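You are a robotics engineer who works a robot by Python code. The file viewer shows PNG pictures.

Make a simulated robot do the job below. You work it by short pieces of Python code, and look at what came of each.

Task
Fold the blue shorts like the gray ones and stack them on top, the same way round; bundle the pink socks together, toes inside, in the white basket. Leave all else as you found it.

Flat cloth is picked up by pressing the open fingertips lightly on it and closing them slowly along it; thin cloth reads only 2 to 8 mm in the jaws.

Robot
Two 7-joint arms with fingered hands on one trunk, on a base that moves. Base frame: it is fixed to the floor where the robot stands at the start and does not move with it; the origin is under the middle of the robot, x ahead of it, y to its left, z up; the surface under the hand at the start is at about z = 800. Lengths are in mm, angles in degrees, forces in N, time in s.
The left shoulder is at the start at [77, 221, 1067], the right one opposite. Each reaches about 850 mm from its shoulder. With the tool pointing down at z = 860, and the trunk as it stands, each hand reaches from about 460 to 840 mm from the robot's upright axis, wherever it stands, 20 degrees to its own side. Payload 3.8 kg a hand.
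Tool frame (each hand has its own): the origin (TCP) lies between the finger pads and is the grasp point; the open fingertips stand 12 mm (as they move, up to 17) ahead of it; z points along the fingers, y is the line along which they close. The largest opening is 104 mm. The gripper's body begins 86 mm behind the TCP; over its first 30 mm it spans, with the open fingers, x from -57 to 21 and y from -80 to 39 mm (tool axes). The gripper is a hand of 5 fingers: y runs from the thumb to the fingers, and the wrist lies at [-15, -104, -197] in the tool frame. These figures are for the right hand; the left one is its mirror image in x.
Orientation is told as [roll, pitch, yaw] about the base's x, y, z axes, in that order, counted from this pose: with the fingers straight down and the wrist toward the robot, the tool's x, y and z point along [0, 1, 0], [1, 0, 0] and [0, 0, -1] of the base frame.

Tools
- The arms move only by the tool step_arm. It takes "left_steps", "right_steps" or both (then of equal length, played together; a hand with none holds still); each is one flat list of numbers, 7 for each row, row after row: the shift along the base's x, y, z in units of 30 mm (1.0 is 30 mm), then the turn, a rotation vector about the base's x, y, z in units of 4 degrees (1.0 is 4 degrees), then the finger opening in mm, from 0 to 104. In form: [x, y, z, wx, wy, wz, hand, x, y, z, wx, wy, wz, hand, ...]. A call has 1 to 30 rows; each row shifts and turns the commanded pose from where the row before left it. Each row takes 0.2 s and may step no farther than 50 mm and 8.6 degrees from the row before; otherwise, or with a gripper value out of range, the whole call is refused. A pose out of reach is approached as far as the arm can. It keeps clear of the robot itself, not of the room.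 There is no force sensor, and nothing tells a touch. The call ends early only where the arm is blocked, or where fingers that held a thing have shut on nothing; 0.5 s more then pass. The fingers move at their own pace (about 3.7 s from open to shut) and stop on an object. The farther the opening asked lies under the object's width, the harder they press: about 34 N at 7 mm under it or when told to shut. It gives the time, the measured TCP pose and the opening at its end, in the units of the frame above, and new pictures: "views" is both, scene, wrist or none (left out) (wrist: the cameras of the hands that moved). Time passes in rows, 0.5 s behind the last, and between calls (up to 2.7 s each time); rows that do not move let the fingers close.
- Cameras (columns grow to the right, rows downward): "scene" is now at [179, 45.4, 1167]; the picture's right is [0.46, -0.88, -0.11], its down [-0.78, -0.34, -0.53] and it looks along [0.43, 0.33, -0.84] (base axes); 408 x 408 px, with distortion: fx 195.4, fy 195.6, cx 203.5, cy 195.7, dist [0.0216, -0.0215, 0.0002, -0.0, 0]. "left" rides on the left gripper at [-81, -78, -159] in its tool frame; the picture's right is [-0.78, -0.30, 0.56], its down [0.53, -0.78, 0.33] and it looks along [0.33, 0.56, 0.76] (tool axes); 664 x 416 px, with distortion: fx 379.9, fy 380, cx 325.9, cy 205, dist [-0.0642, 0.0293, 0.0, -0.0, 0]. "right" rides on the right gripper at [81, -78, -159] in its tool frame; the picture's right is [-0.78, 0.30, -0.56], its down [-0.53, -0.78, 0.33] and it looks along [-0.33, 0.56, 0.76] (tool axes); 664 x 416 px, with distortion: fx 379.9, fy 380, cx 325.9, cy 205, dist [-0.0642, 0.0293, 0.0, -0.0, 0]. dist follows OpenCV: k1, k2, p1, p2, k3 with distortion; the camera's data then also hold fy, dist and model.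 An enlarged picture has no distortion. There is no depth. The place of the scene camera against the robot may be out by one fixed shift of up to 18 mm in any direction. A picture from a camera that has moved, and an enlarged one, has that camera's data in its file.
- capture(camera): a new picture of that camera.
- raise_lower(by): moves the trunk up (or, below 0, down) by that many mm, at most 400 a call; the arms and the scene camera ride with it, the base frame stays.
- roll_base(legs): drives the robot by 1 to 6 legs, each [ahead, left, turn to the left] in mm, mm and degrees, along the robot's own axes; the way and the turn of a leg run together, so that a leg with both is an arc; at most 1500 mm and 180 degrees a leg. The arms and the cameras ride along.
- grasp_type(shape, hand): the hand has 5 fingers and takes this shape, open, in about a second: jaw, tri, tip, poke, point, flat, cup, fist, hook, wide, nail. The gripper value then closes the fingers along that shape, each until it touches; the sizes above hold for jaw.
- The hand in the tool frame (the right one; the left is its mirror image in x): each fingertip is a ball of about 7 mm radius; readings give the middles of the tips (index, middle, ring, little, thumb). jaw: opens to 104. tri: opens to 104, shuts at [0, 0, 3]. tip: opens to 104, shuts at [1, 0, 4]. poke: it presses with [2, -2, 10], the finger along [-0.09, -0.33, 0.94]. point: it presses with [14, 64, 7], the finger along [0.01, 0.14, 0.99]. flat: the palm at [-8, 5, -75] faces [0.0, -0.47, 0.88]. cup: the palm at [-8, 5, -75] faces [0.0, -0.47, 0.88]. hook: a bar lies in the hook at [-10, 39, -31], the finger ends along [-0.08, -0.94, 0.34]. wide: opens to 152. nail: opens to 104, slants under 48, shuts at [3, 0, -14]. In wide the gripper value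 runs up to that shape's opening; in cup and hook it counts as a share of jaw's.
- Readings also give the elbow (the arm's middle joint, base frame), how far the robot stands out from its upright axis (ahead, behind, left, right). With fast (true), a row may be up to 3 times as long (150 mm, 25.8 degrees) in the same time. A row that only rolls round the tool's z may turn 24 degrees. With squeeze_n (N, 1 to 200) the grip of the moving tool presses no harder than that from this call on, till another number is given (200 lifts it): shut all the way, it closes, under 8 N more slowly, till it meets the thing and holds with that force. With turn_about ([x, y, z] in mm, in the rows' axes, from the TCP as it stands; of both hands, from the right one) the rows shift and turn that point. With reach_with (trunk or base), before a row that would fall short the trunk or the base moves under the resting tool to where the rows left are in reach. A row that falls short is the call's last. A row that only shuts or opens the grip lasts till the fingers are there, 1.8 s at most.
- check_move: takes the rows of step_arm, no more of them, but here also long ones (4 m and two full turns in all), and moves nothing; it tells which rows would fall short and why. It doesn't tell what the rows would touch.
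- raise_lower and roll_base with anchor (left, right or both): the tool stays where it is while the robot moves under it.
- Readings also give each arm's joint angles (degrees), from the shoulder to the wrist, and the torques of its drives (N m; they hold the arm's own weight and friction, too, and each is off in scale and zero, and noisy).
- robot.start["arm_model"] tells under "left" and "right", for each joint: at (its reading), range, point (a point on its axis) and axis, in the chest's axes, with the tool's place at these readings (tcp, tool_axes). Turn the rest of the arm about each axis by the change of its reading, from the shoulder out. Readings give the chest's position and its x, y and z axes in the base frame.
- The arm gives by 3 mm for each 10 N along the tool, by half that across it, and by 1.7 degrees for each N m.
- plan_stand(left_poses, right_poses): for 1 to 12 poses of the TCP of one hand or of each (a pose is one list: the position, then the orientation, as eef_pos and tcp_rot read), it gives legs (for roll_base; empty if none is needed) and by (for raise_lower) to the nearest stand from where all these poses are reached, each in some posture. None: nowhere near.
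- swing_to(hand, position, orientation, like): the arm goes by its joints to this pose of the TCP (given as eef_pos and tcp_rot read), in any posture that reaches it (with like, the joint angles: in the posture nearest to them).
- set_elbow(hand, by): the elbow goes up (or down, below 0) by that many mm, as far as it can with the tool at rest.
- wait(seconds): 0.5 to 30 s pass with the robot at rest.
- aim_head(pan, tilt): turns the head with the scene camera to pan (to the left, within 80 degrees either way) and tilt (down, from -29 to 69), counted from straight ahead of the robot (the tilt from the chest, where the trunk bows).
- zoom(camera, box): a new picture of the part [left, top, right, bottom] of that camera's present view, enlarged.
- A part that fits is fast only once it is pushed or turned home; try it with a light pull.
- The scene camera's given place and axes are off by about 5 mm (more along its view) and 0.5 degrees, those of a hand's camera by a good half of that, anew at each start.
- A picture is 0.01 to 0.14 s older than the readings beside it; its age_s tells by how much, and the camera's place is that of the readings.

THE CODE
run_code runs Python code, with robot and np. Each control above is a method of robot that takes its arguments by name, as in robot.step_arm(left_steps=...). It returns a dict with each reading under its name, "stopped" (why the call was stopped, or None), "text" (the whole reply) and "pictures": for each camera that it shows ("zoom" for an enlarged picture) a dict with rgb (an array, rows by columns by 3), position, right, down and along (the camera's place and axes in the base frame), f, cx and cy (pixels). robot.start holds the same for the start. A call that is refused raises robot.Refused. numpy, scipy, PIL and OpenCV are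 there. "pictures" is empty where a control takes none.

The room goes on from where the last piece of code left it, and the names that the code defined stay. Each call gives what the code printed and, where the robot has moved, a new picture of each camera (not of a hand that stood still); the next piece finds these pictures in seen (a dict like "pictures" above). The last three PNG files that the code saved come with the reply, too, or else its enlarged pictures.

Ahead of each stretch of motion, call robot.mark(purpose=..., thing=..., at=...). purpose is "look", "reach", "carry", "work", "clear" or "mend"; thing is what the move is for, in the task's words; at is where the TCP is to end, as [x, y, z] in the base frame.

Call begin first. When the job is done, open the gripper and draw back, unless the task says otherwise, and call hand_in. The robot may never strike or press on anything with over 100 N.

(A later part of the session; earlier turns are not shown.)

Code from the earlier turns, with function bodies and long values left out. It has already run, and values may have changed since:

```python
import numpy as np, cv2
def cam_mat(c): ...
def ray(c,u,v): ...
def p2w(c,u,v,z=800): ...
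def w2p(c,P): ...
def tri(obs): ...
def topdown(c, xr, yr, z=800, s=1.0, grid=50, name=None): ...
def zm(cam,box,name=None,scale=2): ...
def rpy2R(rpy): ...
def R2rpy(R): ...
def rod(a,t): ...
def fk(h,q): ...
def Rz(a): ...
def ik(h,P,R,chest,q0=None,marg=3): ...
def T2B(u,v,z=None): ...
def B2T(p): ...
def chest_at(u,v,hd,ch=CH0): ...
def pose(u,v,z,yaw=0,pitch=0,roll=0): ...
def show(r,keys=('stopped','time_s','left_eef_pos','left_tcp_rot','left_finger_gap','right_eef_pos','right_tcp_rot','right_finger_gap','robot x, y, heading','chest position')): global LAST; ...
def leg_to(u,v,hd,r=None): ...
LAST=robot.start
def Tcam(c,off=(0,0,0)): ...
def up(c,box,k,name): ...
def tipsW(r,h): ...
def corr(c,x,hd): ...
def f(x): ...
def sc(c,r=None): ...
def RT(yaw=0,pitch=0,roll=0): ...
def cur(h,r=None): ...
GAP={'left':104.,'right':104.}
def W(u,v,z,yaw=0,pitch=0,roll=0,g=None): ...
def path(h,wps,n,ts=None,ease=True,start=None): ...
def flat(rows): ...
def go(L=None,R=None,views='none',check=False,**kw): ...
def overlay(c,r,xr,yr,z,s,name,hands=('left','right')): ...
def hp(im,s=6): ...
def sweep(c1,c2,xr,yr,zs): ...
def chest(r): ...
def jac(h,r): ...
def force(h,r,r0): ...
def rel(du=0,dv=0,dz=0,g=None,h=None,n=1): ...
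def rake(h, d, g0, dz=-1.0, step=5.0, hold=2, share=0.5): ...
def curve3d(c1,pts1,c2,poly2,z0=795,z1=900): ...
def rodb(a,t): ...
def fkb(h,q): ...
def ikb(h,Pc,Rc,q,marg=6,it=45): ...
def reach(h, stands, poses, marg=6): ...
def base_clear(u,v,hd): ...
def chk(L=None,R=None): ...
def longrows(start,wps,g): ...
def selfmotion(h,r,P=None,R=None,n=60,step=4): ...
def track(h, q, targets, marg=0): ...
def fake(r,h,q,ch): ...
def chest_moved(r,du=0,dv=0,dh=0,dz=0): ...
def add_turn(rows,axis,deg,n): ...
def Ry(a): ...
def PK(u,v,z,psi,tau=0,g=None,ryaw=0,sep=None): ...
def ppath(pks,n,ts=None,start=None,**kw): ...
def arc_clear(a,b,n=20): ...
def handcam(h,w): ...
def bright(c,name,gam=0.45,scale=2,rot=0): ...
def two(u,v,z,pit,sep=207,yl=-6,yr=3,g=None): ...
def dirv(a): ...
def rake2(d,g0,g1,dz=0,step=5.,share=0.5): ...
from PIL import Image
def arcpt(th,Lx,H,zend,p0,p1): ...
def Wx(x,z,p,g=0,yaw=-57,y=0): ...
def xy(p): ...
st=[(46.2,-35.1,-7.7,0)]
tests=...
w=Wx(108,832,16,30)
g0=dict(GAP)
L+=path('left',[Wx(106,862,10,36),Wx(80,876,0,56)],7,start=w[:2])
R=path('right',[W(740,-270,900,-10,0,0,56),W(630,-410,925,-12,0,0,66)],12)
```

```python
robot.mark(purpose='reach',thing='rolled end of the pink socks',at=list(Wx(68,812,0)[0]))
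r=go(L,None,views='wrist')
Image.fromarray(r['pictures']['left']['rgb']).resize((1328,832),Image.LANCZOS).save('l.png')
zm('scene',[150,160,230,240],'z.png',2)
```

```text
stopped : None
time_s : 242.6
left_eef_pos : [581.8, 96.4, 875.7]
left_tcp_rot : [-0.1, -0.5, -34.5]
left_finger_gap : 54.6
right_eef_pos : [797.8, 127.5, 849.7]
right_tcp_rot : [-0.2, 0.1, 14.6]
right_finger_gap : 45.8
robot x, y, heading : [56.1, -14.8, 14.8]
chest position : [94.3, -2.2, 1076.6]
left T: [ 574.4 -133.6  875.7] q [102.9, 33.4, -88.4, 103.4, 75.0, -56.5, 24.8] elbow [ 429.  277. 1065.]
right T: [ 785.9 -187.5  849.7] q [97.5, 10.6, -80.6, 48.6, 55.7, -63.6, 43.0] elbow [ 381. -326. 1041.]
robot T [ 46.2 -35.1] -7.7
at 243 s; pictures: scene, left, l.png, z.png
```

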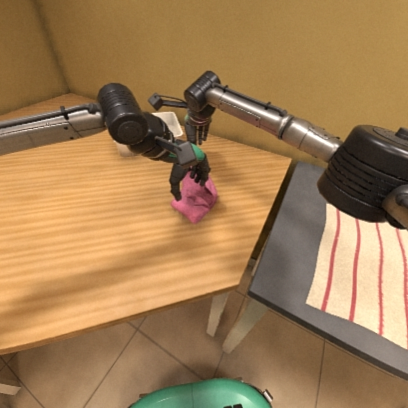

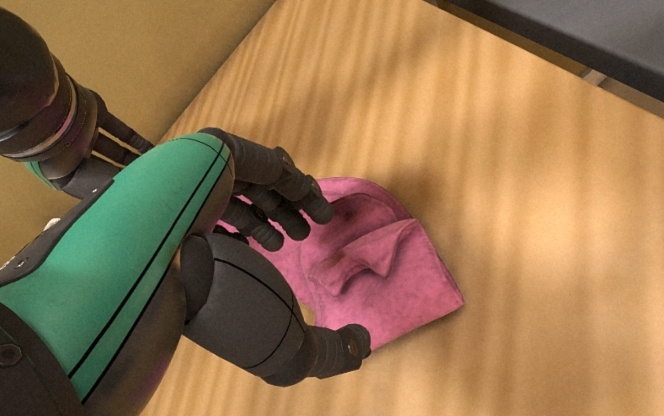

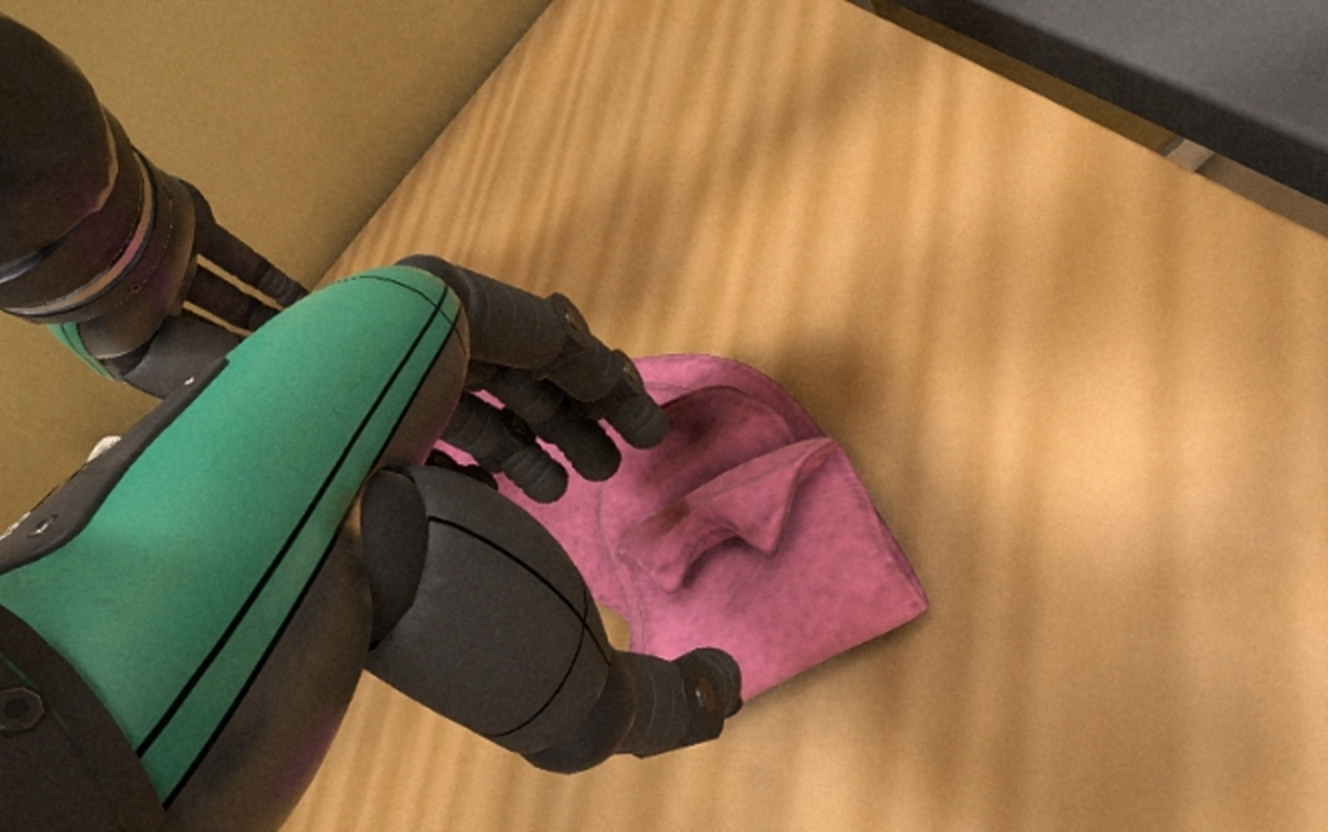

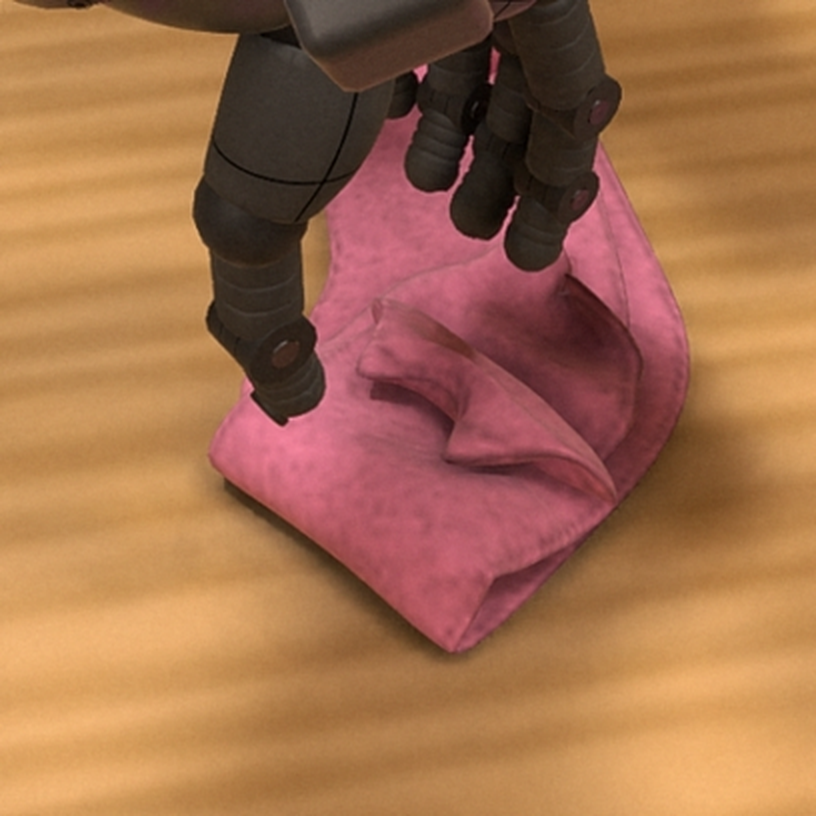

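```python
cl=Tcam(seen['left'])
zz=robot.zoom(camera='scene',box=[150,160,230,240]); cs=sc(zz['pictures']['zoom'])
for nm,(a,b) in {'outer corner':((928,606),(455,652)),'toeA outer tip':((771,555),(445,460)),'toeA inner tip':((676,590),(358,372)),'toeA side':((833,440),(615,500)),'toeB ctr':((722,387),(640,360))}.items():
    t=tri([(cl,a[0]/2,a[1]/2),(cs,b[0]/2,b[1]/2)])
    print(nm,np.round(t[0],1),np.round(t[1],1),xy(t[0]))
for nm,b,z in (('inner corner',(210,460),812),('toeB outer',(563,280),825),('toeB far',(500,248),815),('ankle',(328,280),802)):
    p=p2w(cs,b[0]/2,b[1]/2,z); print(nm,np.round(p,1),xy(p))
im=topdown(cs,(500,720),(-250,-60),810,4,20,'td.png')
im=topdown(cl,(500,720),(-250,-60),810,4,20,'td2.png')
```

```text
outer corner [ 524.8 -134.   814.3] [0.9 0.9] [ 53.  -42.6]
toeA outer tip [ 564.4 -141.   835.2] [0.7 0.7] [ 80.5 -13.1]
toeA inner tip [ 589.  -126.2  844. ] [0. 0.] [81.4 15.6]
toeA side [ 557.7 -181.9  817.1] [0.8 0.8] [111.1 -41. ]
toeB ctr [ 602.  -201.8  817.3] [0.8 0.8] [151.9 -14.7]
inner corner [598.2 -89.3 812. ] [55.5 43.4]
toeB outer [ 628.6 -188.7  825. ] [155.4  14.8]
toeB far [ 655.4 -178.3  815. ] [161.3  42.9]
ankle [ 667.1 -131.6  802. ] [128.5  78.1]
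at 243 s; pictures: td.png, td2.png
```

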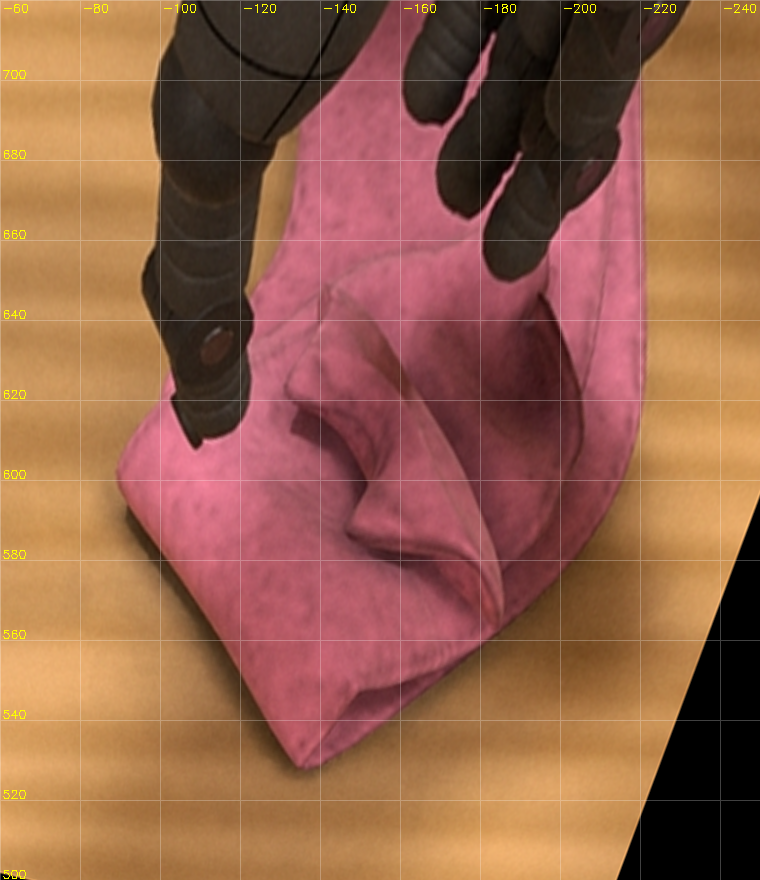

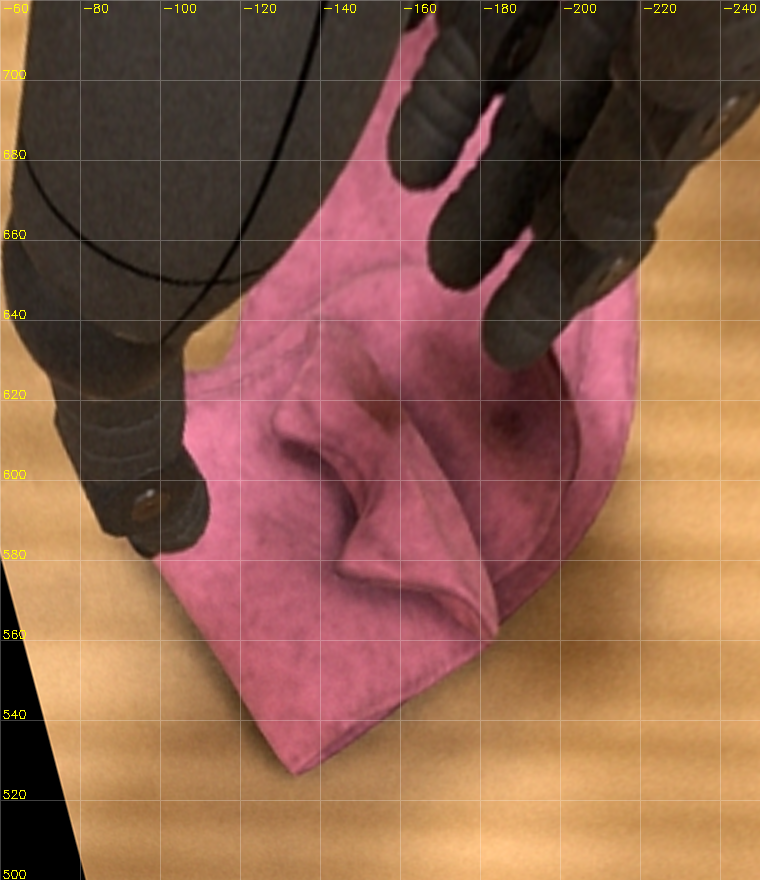

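```python
wps=[Wx(48,862,-2,48,y=-3),Wx(39,848,-3,46,y=-3),Wx(45,836,-3,46,y=-3),Wx(61,832,-3,46,y=-3),Wx(66,821,-3,46,y=-3),Wx(66,808,-3,46,y=-3)]
L=path('left',wps,16,ts=[0.2,0.36,0.5,0.68,0.83,1.0],ease=False)
R=path('right',[W(740,-270,900,-10,0,0,56),W(630,-410,925,-12,0,0,66)],16)
acc=np.cumsum(np.array(L)[:,:3]*30,0)+np.array(LAST['left_eef_pos'])
print([ (tuple(xy(B2T(p))),round(p[2])) for p in acc])
print(chk(L,R))
```

```text
[((np.float64(67.1), np.float64(-1.7)), 872), ((np.float64(56.6), np.float64(-2.5)), 868), ((np.float64(49.1), np.float64(-3.0)), 863), ((np.float64(44.0), np.float64(-3.0)), 858), ((np.float64(40.1), np.float64(-3.0)), 852), ((np.float64(39.1), np.float64(-3.0)), 847), ((np.float64(41.4), np.float64(-3.0)), 840), ((np.float64(45.0), np.float64(-3.0)), 836), ((np.float64(50.3), np.float64(-3.0)), 834), ((np.float64(56.8), np.float64(-3.0)), 833), ((np.float64(61.4), np.float64(-3.0)), 832), ((np.float64(64.2), np.float64(-3.0)), 828), ((np.float64(65.9), np.float64(-3.0)), 822), ((np.float64(66.0), np.float64(-3.0)), 818), ((np.float64(66.0), np.float64(-3.0)), 813), ((np.float64(66.0), np.float64(-3.0)), 808)]
every row is in reach

True
at 243 s; pictures: scene
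```

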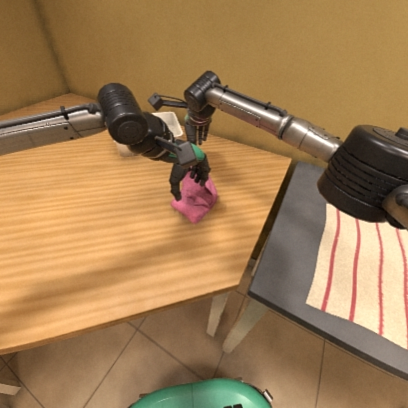

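```python
r=go(L,R,views='wrist')
print(r['left_fingertips'], r['left_joint torques'])
Image.fromarray(r['pictures']['left']['rgb']).resize((1328,832),Image.LANCZOS).save('l.png')
zm('scene',[150,160,230,240],'z.png',2)
```

```text
stopped : None
time_s : 247.0
left_eef_pos : [569.9, 101.5, 813.8]
left_tcp_rot : [0.1, -3.7, -34.6]
left_finger_gap : 45.1
right_eef_pos : [738.3, -138.2, 925.4]
right_tcp_rot : [0.5, 0.1, 10.3]
right_finger_gap : 65.8
robot x, y, heading : [56.1, -14.8, 14.8]
chest position : [93.3, -2.2, 1076.1]
left T: [ 565.4 -124.3  813.8] q [96.4, 37.2, -92.3, 107.5, 64.0, -48.1, 28.9] elbow [ 420.  295. 1034.]
right T: [ 629.2 -410.2  925.4] q [98.2, 61.9, -74.2, 97.2, 65.5, -72.3, 41.0] elbow [ 225. -526. 1059.]
robot T [ 46.2 -35.1] -7.7
[[-5.8, 29.6, 4.0], [10.9, 29.4, 4.1], [28.0, 30.7, -0.1], [42.9, 33.1, -11.7], [-0.1, -31.5, 2.6]] [9.77, 0.04, 4.11, 0.83, 0.14, -0.19, -0.05]
at 248 s; pictures: scene, right, left, l.png, z.png
```

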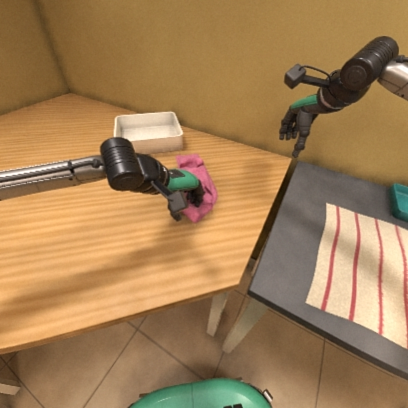

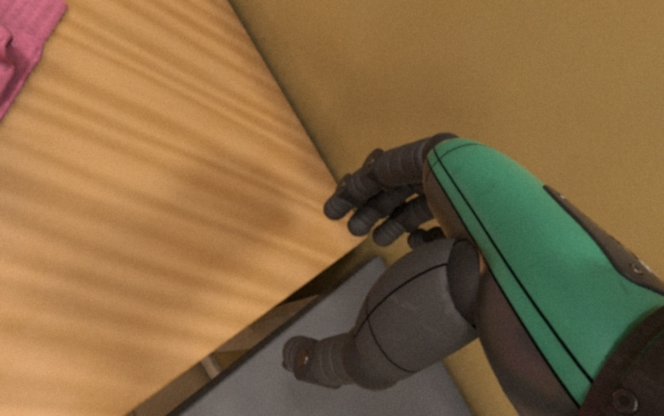

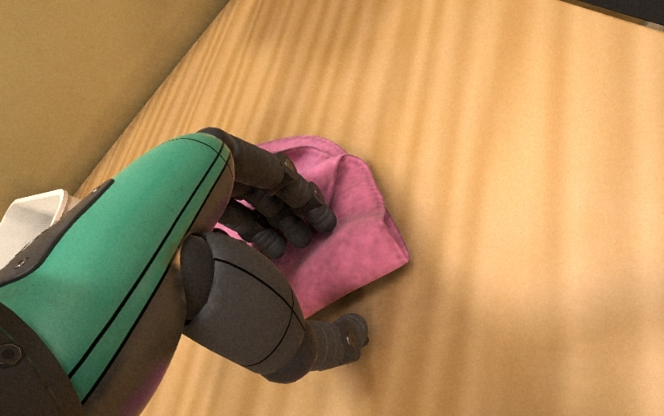

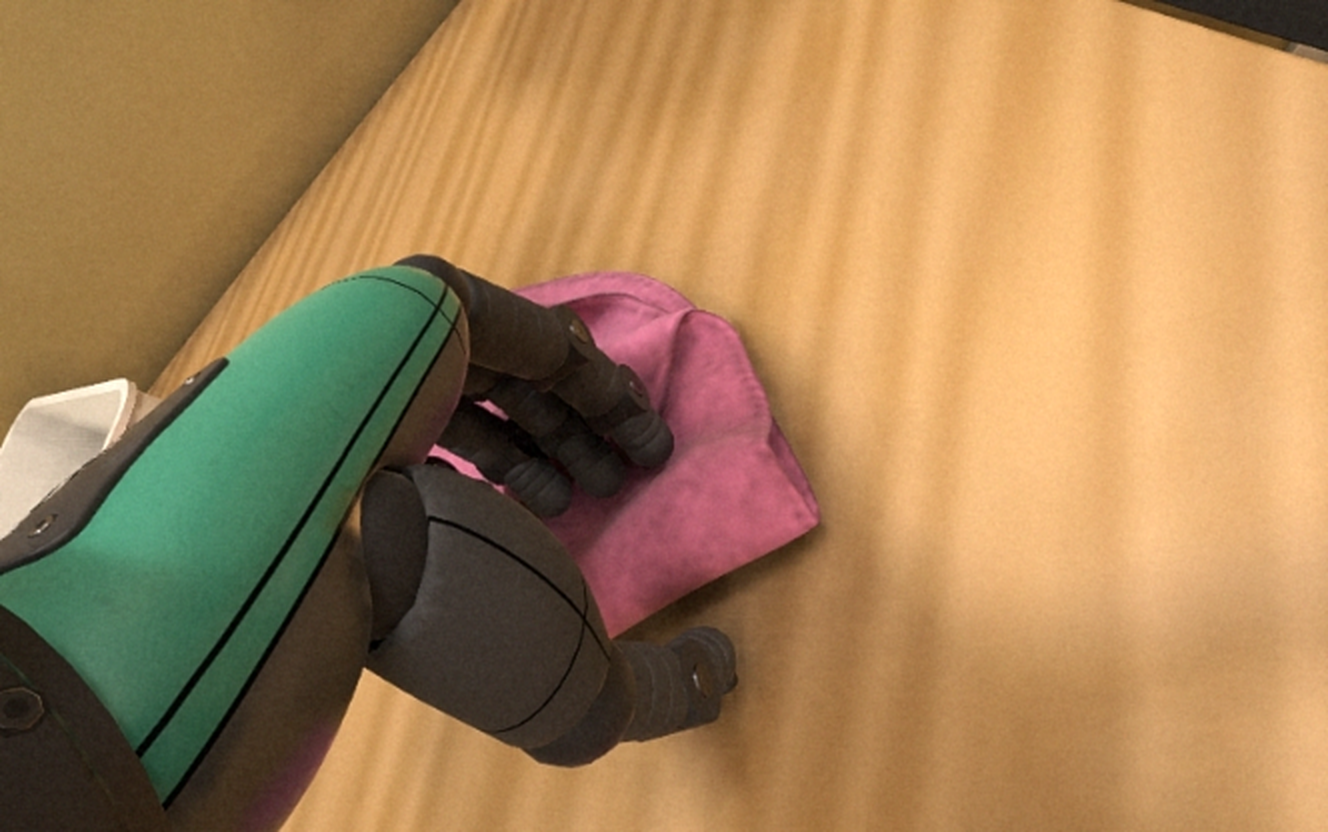

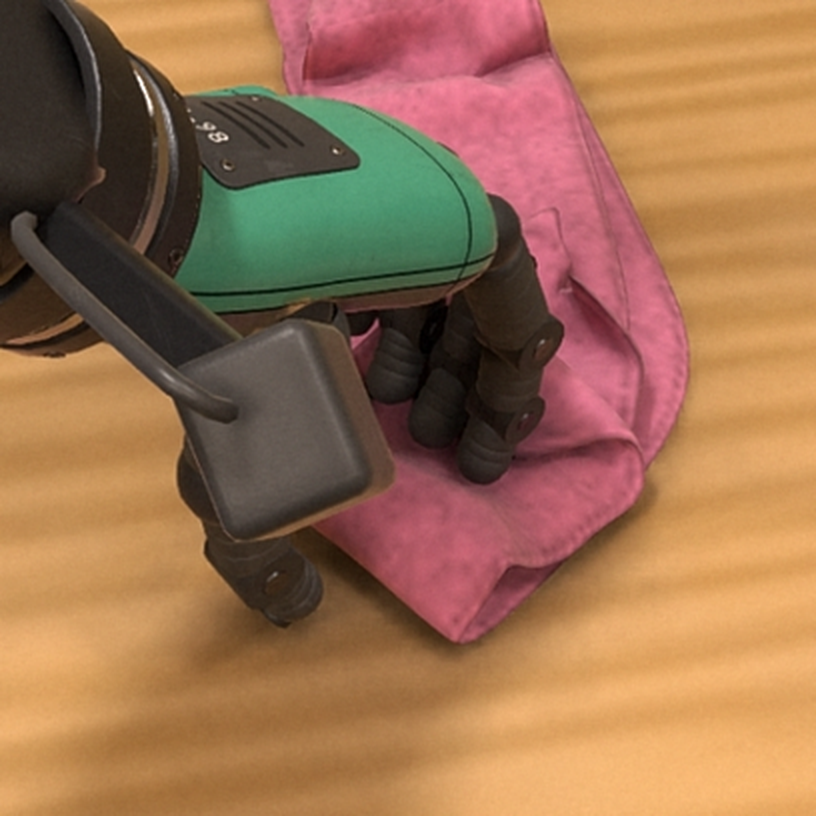

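```python
d=np.array([np.cos(np.radians(-34.5)),np.sin(np.radians(-34.5))])
rows=[]
for i,g in enumerate((41,36,31,26,21,16,11,5,0,0,0)):
    s=1.5 if i<9 else 0.3
    rows.append([d[0]*s/30,d[1]*s/30,0,0,0,0,g])
r=go(rows,None,views='wrist')
print(r['left_fingertips'], r['left_joint torques'])
Image.fromarray(r['pictures']['left']['rgb']).resize((1328,832),Image.LANCZOS).save('l.png')
zm('scene',[150,160,230,240],'z.png',2)
```

```text
stopped : None
time_s : 250.3
left_eef_pos : [581.4, 93.5, 814.7]
left_tcp_rot : [0.1, -3.5, -34.7]
left_finger_gap : 3.1
right_eef_pos : [738.6, -138.2, 925.7]
right_tcp_rot : [0.5, 0.1, 10.3]
right_finger_gap : 65.8
robot x, y, heading : [56.1, -14.8, 14.8]
chest position : [93.3, -2.4, 1076.1]
left T: [ 572.9 -136.1  814.7] q [96.5, 34.6, -92.0, 104.4, 65.0, -48.4, 27.9] elbow [ 425.  283. 1034.]
right T: [ 629.5 -410.3  925.7] q [98.2, 61.8, -74.2, 97.1, 65.5, -72.4, 41.0] elbow [ 225. -525. 1059.]
robot T [ 46.2 -35.1] -7.7
[[-6.4, 11.7, 4.3], [11.4, 10.8, 4.0], [26.8, 4.8, -0.6], [41.0, 6.2, -11.9], [0.4, -7.5, 3.9]] [9.21, 0.53, 3.09, 0.06, 0.04, -0.67, -0.05]
at 251 s; pictures: scene, left, l.png, z.png
```

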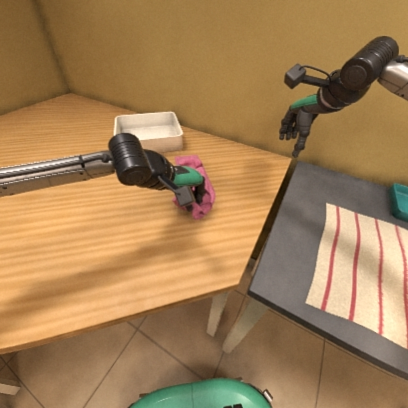

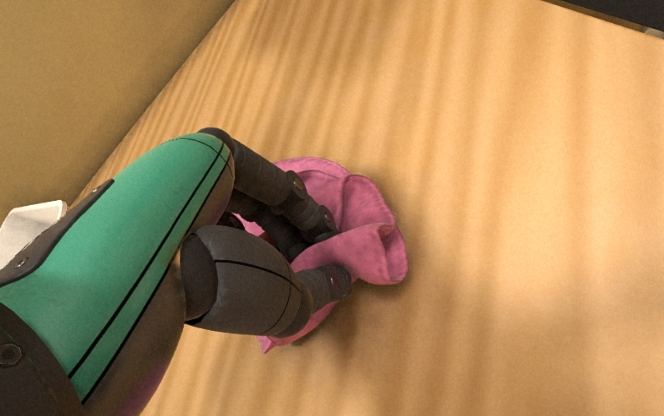

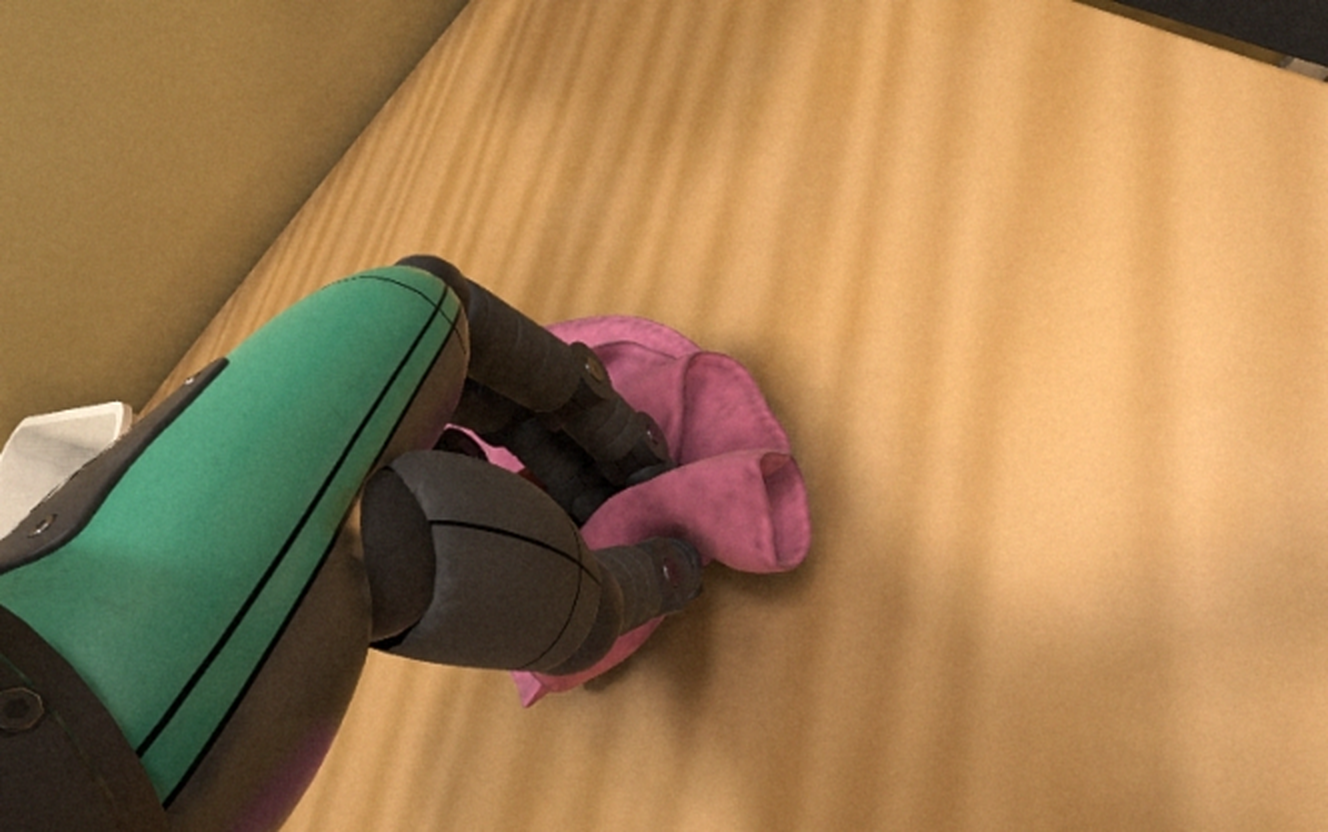

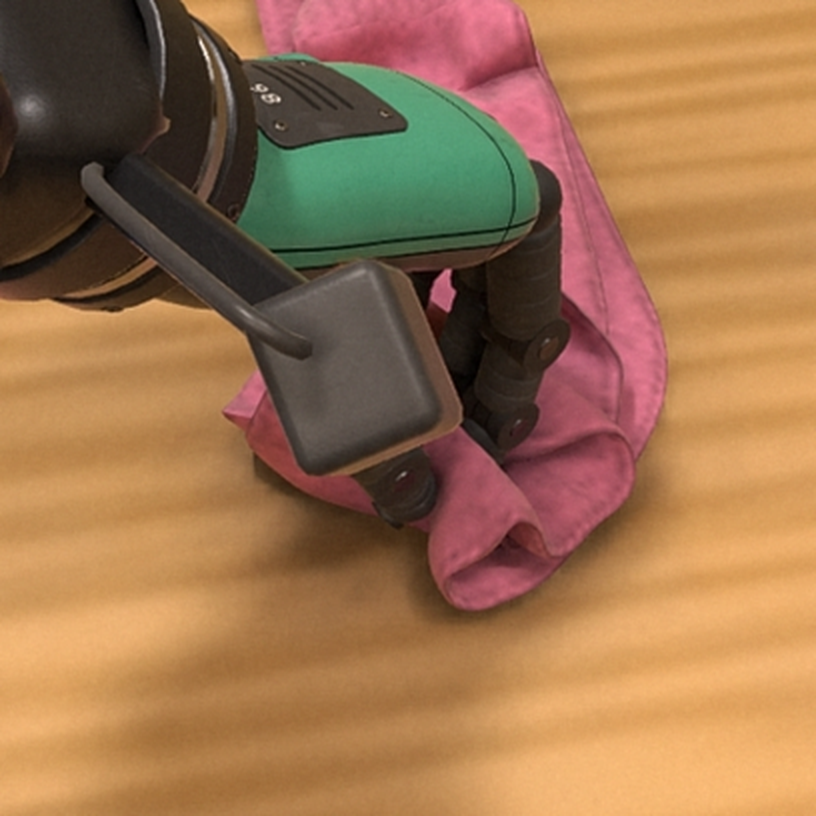

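```python
dz=6.5
wps=[W(575,-139,832+dz,-55,-1,0,0),W(586,-150,856+dz,-47,3,0,0),W(604,-163,871+dz,-36,6,0,0),W(622,-171,874+dz,-26,8,0,0)]
L=path('left',wps,10)
print(np.round(L,2))
ok=chk(L,None)
if ok:
    robot.mark(purpose='work',thing='pink socks (roll over the toes)',at=list(T2B(672,-177,835)))
    r=go(L,None,views='wrist')
    Image.fromarray(r['pictures']['left']['rgb']).resize((1328,832),Image.LANCZOS).save('l.png')
    zm('scene',[150,145,240,235],'z.png',2)
```

```text
[[ 0.03 -0.02  0.4   0.15  0.24  0.25  0.  ]
 [ 0.08 -0.04  0.44  0.2   0.33  0.39  0.  ]
 [ 0.18 -0.08  0.39  0.2   0.37  0.83  0.  ]
 [ 0.26 -0.1   0.33  0.23  0.42  0.95  0.  ]
 [ 0.27 -0.08  0.26  0.11  0.3   1.07  0.  ]
 [ 0.29 -0.07  0.2   0.1   0.28  1.08  0.  ]
 [ 0.27 -0.04  0.1   0.07  0.25  1.03  0.  ]
 [ 0.24 -0.02  0.05  0.03  0.18  0.91  0.  ]
 [ 0.2  -0.    0.03  0.02  0.15  0.74  0.  ]
 [ 0.14  0.01  0.01  0.02  0.11  0.54  0.  ]]
every row is in reach

stopped : None
time_s : 253.4
left_eef_pos : [639.6, 80.9, 873.9]
left_tcp_rot : [0.1, 8.9, -3.2]
left_finger_gap : 0.0
right_eef_pos : [739.6, -138.1, 925.2]
right_tcp_rot : [0.5, 0.1, 10.3]
right_finger_gap : 65.8
robot x, y, heading : [56.1, -14.8, 14.8]
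chest position : [94.5, -2.5, 1076.6]
left T: [ 621.9 -170.   873.9] q [105.8, 14.7, -89.8, 81.7, 70.2, -72.9, 51.9] elbow [ 447.  183. 1078.]
right T: [ 630.5 -410.6  925.2] q [98.2, 61.8, -74.2, 97.1, 65.5, -72.3, 41.0] elbow [ 225. -525. 1060.]
robot T [ 46.2 -35.1] -7.7
at 254 s; pictures: scene, left, l.png, z.png
```

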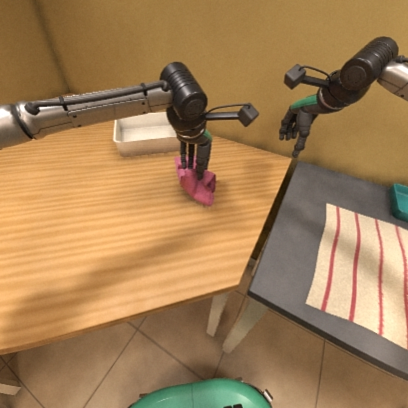

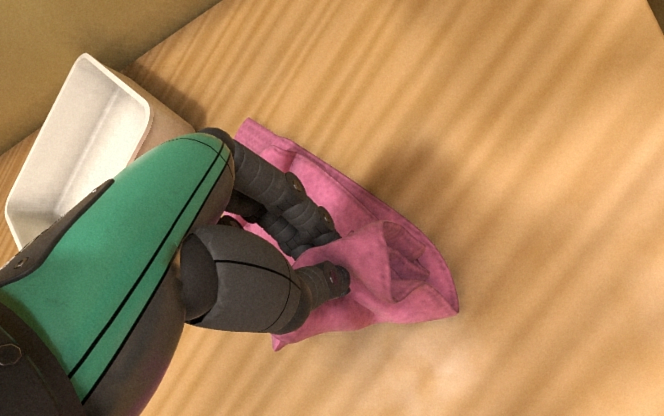

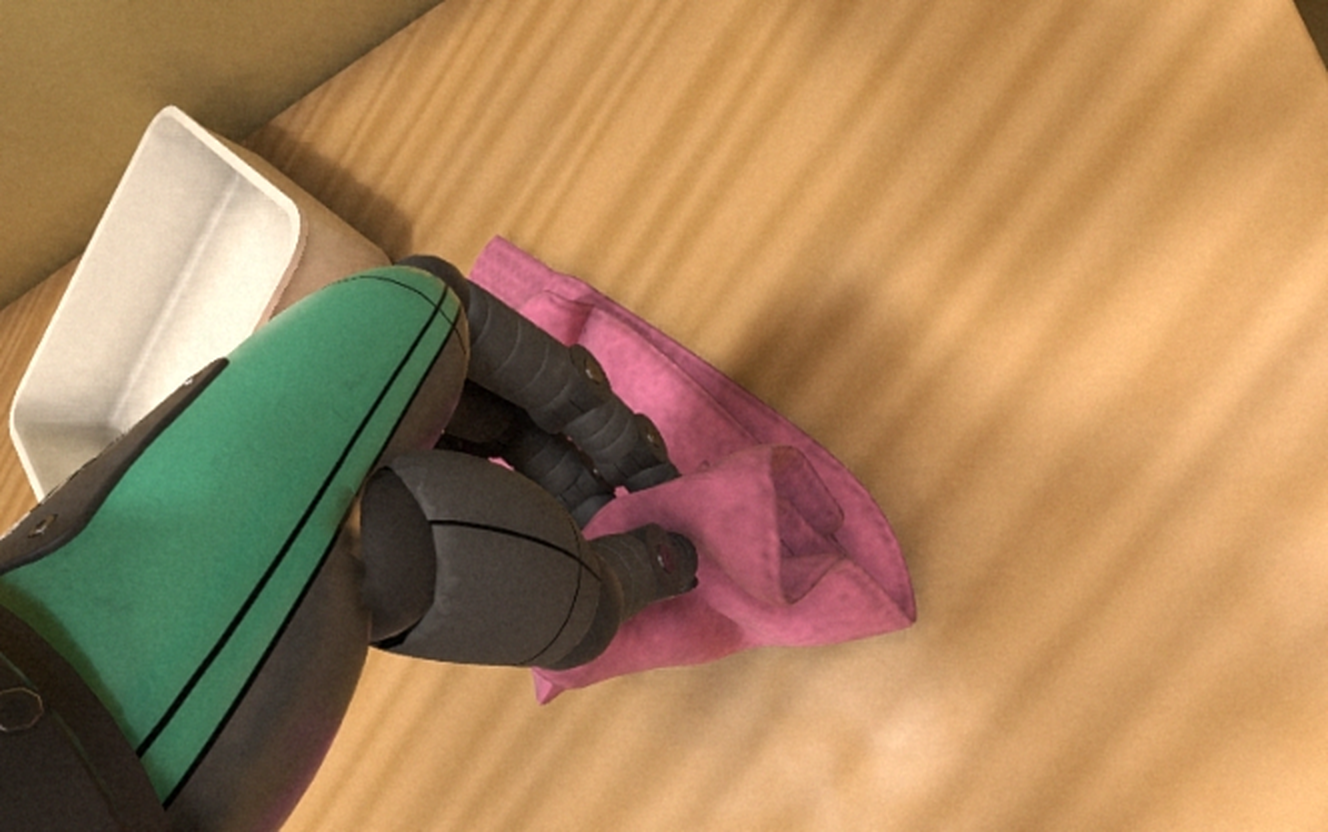

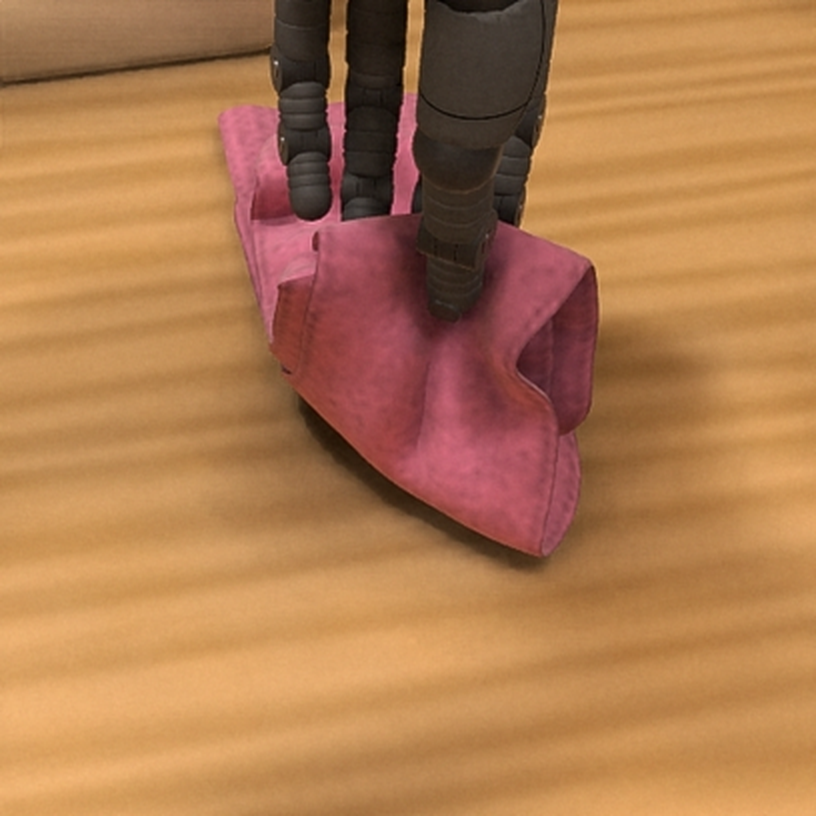

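```python
cl=Tcam(seen['left'])
zz=robot.zoom(camera='scene',box=[150,145,240,235]); cs=sc(zz['pictures']['zoom'])
for nm,(a,b) in {'outer bottom':((914,622),(545,555)),'top outer':((772,448),(592,262))}.items():
    t=tri([(cl,a[0]/2,a[1]/2),(cs,b[0]/2,b[1]/2)])
    print(nm,np.round(t[0],1),np.round(t[1],1))
for nm,b,z in (('mid bottom',(410,495),803),('inner shadow',(300,420),801),('inner bottom',(290,378),815),('cuff left',(220,115),802),('leg left',(255,300),802)):
    p=p2w(cs,b[0]/2,b[1]/2,z); print(nm,np.round(p,1))
for nm,b,z in (('cuff right',(497,237),802),('leg right',(760,400),802),('leg right2',(870,500),802)):
    p=p2w(cl,b[0]/2,b[1]/2,z); print(nm,np.round(p,1))
im=topdown(cl,(540,860),(-280,-80),803,2.6,20,'td2.png')
```

```text
outer bottom [ 571.8 -185.3  812.2] [1.5 1.5]
top outer [ 608.3 -206.9  884.1] [0.5 0.5]
mid bottom [ 610.6 -156.9  803. ]
inner shadow [ 651.4 -131.5  801. ]
inner bottom [ 655.9 -129.8  815. ]
cuff left [ 817.8 -133.   802. ]
leg left [ 709.9 -127.5  802. ]
cuff right [ 815.6 -208.5  802. ]
leg right [ 657.2 -212.3  802. ]
leg right2 [ 605.7 -205.1  802. ]
at 254 s; pictures: td2.png
```

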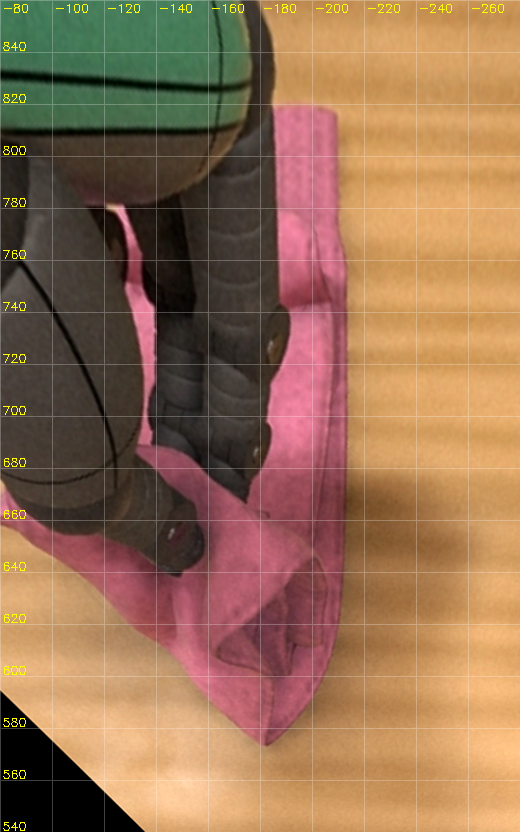

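```python
wps=[W(645,-172,866,-14,9,0,0),W(665,-171,850,-4,9,0,0),W(678,-170,830,2,9,0,0)]
L=path('left',wps,9)
print(np.round(L,2))
ok=chk(L,None)
if ok:
    r=go(L,None,views='wrist')
    Image.fromarray(r['pictures']['left']['rgb']).resize((1328,832),Image.LANCZOS).save('l.png')
    zm('scene',[155,140,245,230],'z.png',2)
```

```text
[[ 0.13  0.03 -0.02 -0.    0.    0.49  0.  ]
 [ 0.17  0.05 -0.05 -0.01  0.01  0.69  0.  ]
 [ 0.21  0.07 -0.09 -0.01  0.01  0.85  0.  ]
 [ 0.23  0.09 -0.12 -0.01  0.01  0.95  0.  ]
 [ 0.24  0.11 -0.16  0.   -0.    0.99  0.  ]
 [ 0.23  0.11 -0.22  0.    0.    0.95  0.  ]
 [ 0.21  0.1  -0.26 -0.   -0.    0.85  0.  ]
 [ 0.18  0.09 -0.3   0.   -0.    0.69  0.  ]
 [ 0.13  0.07 -0.25  0.    0.    0.49  0.  ]]
every row is in reach

stopped : None
time_s : 255.9
left_eef_pos : [691.9, 102.7, 829.9]
left_tcp_rot : [-0.2, 9.0, 24.3]
left_finger_gap : 0.0
right_eef_pos : [739.6, -138.2, 925.2]
right_tcp_rot : [0.5, 0.1, 10.3]
right_finger_gap : 65.8
robot x, y, heading : [56.1, -14.8, 14.8]
chest position : [94.5, -2.6, 1076.3]
left T: [ 678.5 -169.9  829.9] q [103.0, 4.2, -93.7, 62.3, 64.7, -76.1, 71.6] elbow [ 443.  130. 1062.]
right T: [ 630.4 -410.7  925.2] q [98.2, 61.8, -74.2, 97.1, 65.5, -72.4, 41.0] elbow [ 225. -525. 1060.]
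robot T [ 46.2 -35.1] -7.7
at 256 s; pictures: scene, left, l.png, z.png
```

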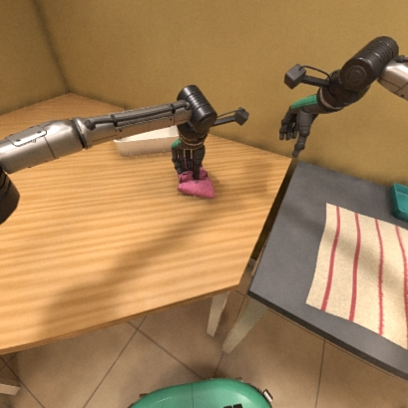

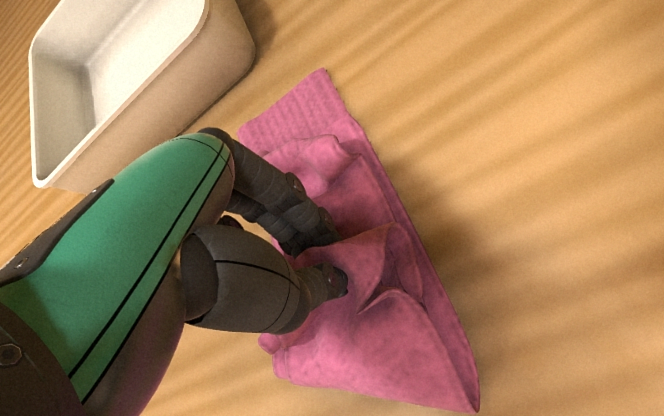

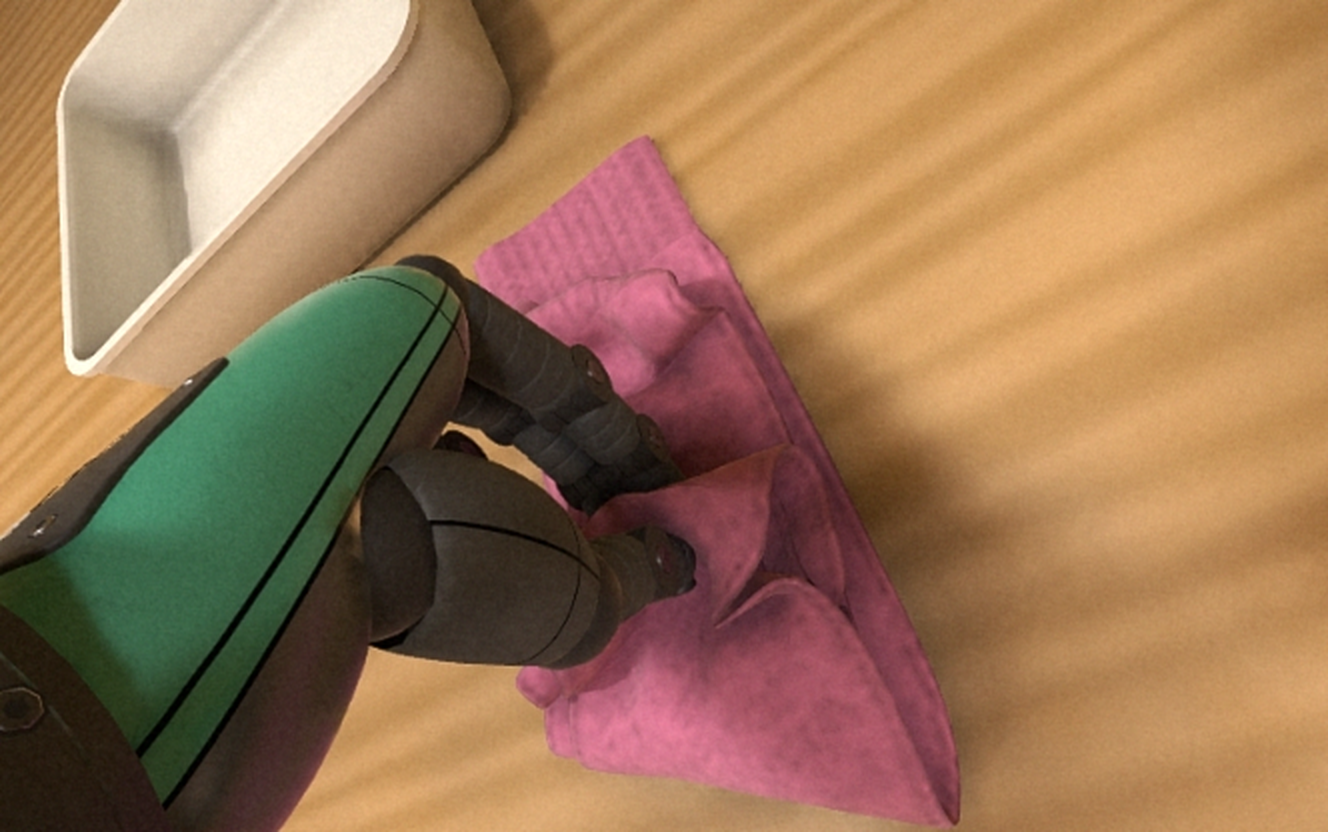

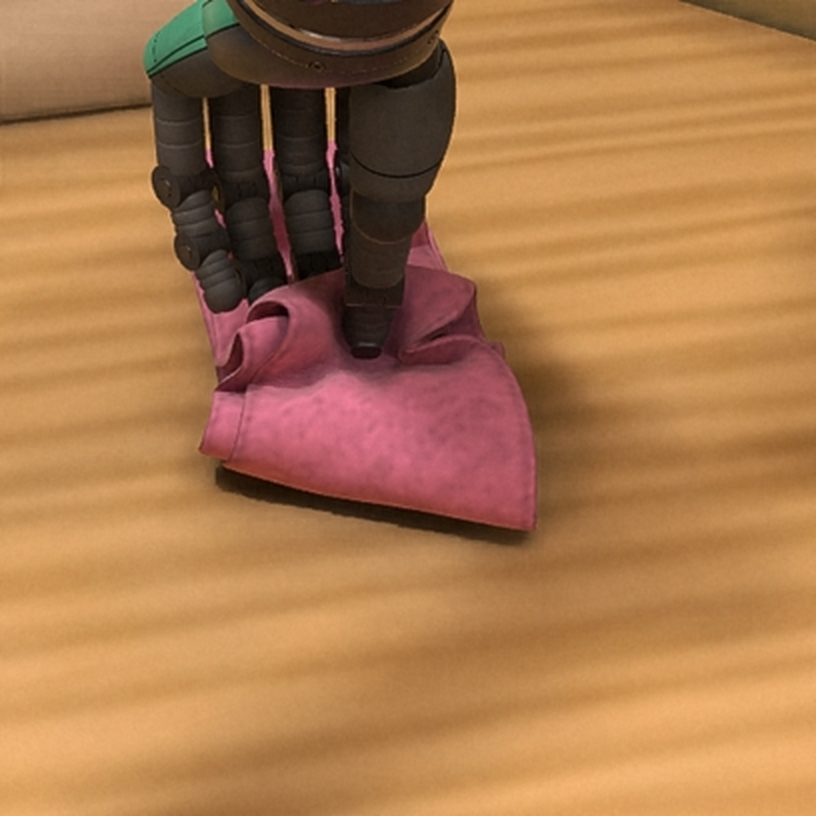

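```python
cl=Tcam(seen['left'])
zz=robot.zoom(camera='scene',box=[155,140,245,230]); cs=sc(zz['pictures']['zoom'])
for nm,(a,b) in {'outer rear':((955,824),(534,529)),'inner rear':((550,745),(201,450)),'top outer':((785,447),(474,284))}.items():
    t=tri([(cl,a[0]/2,a[1]/2),(cs,b[0]/2,b[1]/2)])
    print(nm,np.round(t[0],1),np.round(t[1],1))
for nm,b,z in (('cuffA right',(648,136),802),('cuffA left',(477,262),802),('cuffB right',(700,235),806),('hump',(668,270),825),('hump base',(722,310),806),('basket base corner',(511,110),802),('basket base mid',(430,212),801),('rim corner',(412,20),853),('rim mid',(250,205),853),('rim left',(80,372),853)):
    p=p2w(cl,b[0]/2,b[1]/2,z); print(nm,np.round(p,1))
im=topdown(cl,(560,920),(-260,-40),803,2.4,20,'td2.png')
```

```text
outer rear [ 596.6 -202.9  811.1] [1.7 1.7]
inner rear [ 646.3 -112.6  818.7] [3.2 3.2]
top outer [ 684.9 -210.   832.2] [0.2 0.2]
cuffA right [ 816.4 -208.6  802. ]
cuffA left [ 820.7 -127.6  802. ]
cuffB right [ 767.1 -209.5  806. ]
hump [ 750.1 -200.8  825. ]
hump base [ 740.4 -205.   806. ]
basket base corner [ 872.5 -164.9  802. ]
basket base mid [ 859.9 -113.2  801. ]
rim corner [ 878.2 -165.6  853. ]
rim mid [868.7 -71.1 853. ]
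rim left [873.   56.9 853. ]
at 256 s; pictures: td2.png
```

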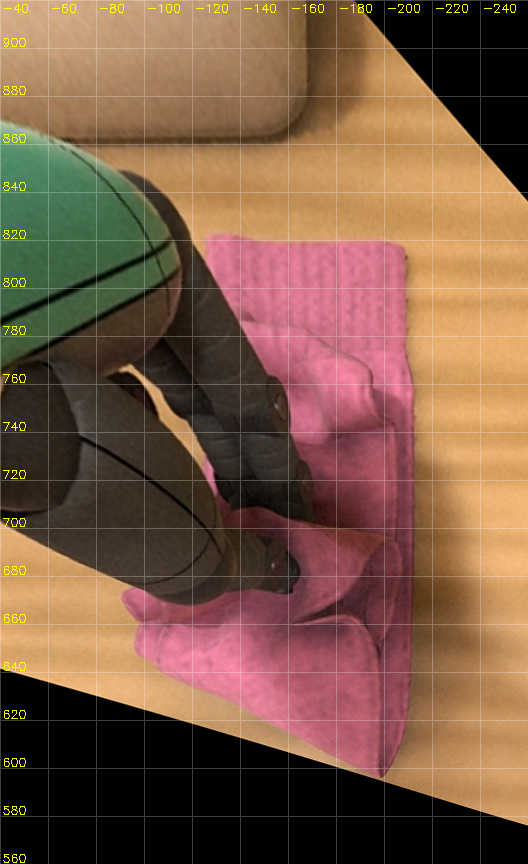

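```python
w=W(683,-170,838,2,8,0,30)
L=path('left',[w],5,ease=False)
g0=dict(GAP); GAP['left']=30
L+=path('left',[W(682,-167,868,0,5,0,36),W(655,-115,900,-6,2,0,40),W(590,0,920,-15,0,0,40),W(510,130,930,-20,0,0,40)],17,ts=[0.17,0.38,0.68,1.0],start=w[:2],ease=False)
GAP.update(g0)
R=[[0]*6+[66] for i in range(8)]+path('right',[W(715,-320,912,-11,0,0,60),W(775,-215,880,-9,-1,0,56),W(792,-176,850,-8,-1.5,0,54)],14)
print(len(L),len(R))
aL=np.cumsum(np.array(L)[:,:3]*30,0)+np.array(LAST['left_eef_pos']); aR=np.cumsum(np.array(R)[:,:3]*30,0)+np.array(LAST['right_eef_pos'])
for a,b in zip(aL,aR): print(np.round(B2T(a)),np.round(B2T(b)),round(np.linalg.norm(a-b)))
print(chk(L,R))
```

```text
22 22
[ 679. -170.  832.] [ 630. -411.  925.] 263
[ 680. -170.  833.] [ 630. -411.  925.] 263
[ 681. -170.  835.] [ 630. -411.  925.] 262
[ 682. -170.  836.] [ 630. -411.  925.] 262
[ 683. -170.  838.] [ 630. -411.  925.] 261
[ 683. -170.  849.] [ 630. -411.  925.] 258
[ 682. -168.  859.] [ 630. -411.  925.] 256
[ 682. -167.  869.] [ 630. -411.  925.] 256
[ 678. -158.  879.] [ 640. -402.  925.] 251
[ 669. -142.  889.] [ 652. -391.  924.] 252
[ 659. -123.  897.] [ 667. -377.  922.] 255
[ 650. -105.  903.] [ 682. -360.  919.] 258
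[638. -84. 908.] [ 698. -342.  916.] 264
[625. -61. 912.] [ 714. -321.  912.] 274
[612. -37. 915.] [ 729. -299.  908.] 287
[598. -13. 919.] [ 744. -275.  902.] 300
[584.  10. 921.] [ 756. -252.  895.] 315
[570.  34. 923.] [ 767. -231.  887.] 332
[556.  57. 926.] [ 776. -212.  879.] 352
[541.  81. 927.] [ 783. -197.  869.] 374
[526. 106. 929.] [ 788. -185.  858.] 398
[510. 130. 930.] [ 792. -176.  850.] 424
every row is in reach

True
at 256 s; pictures: scene
```

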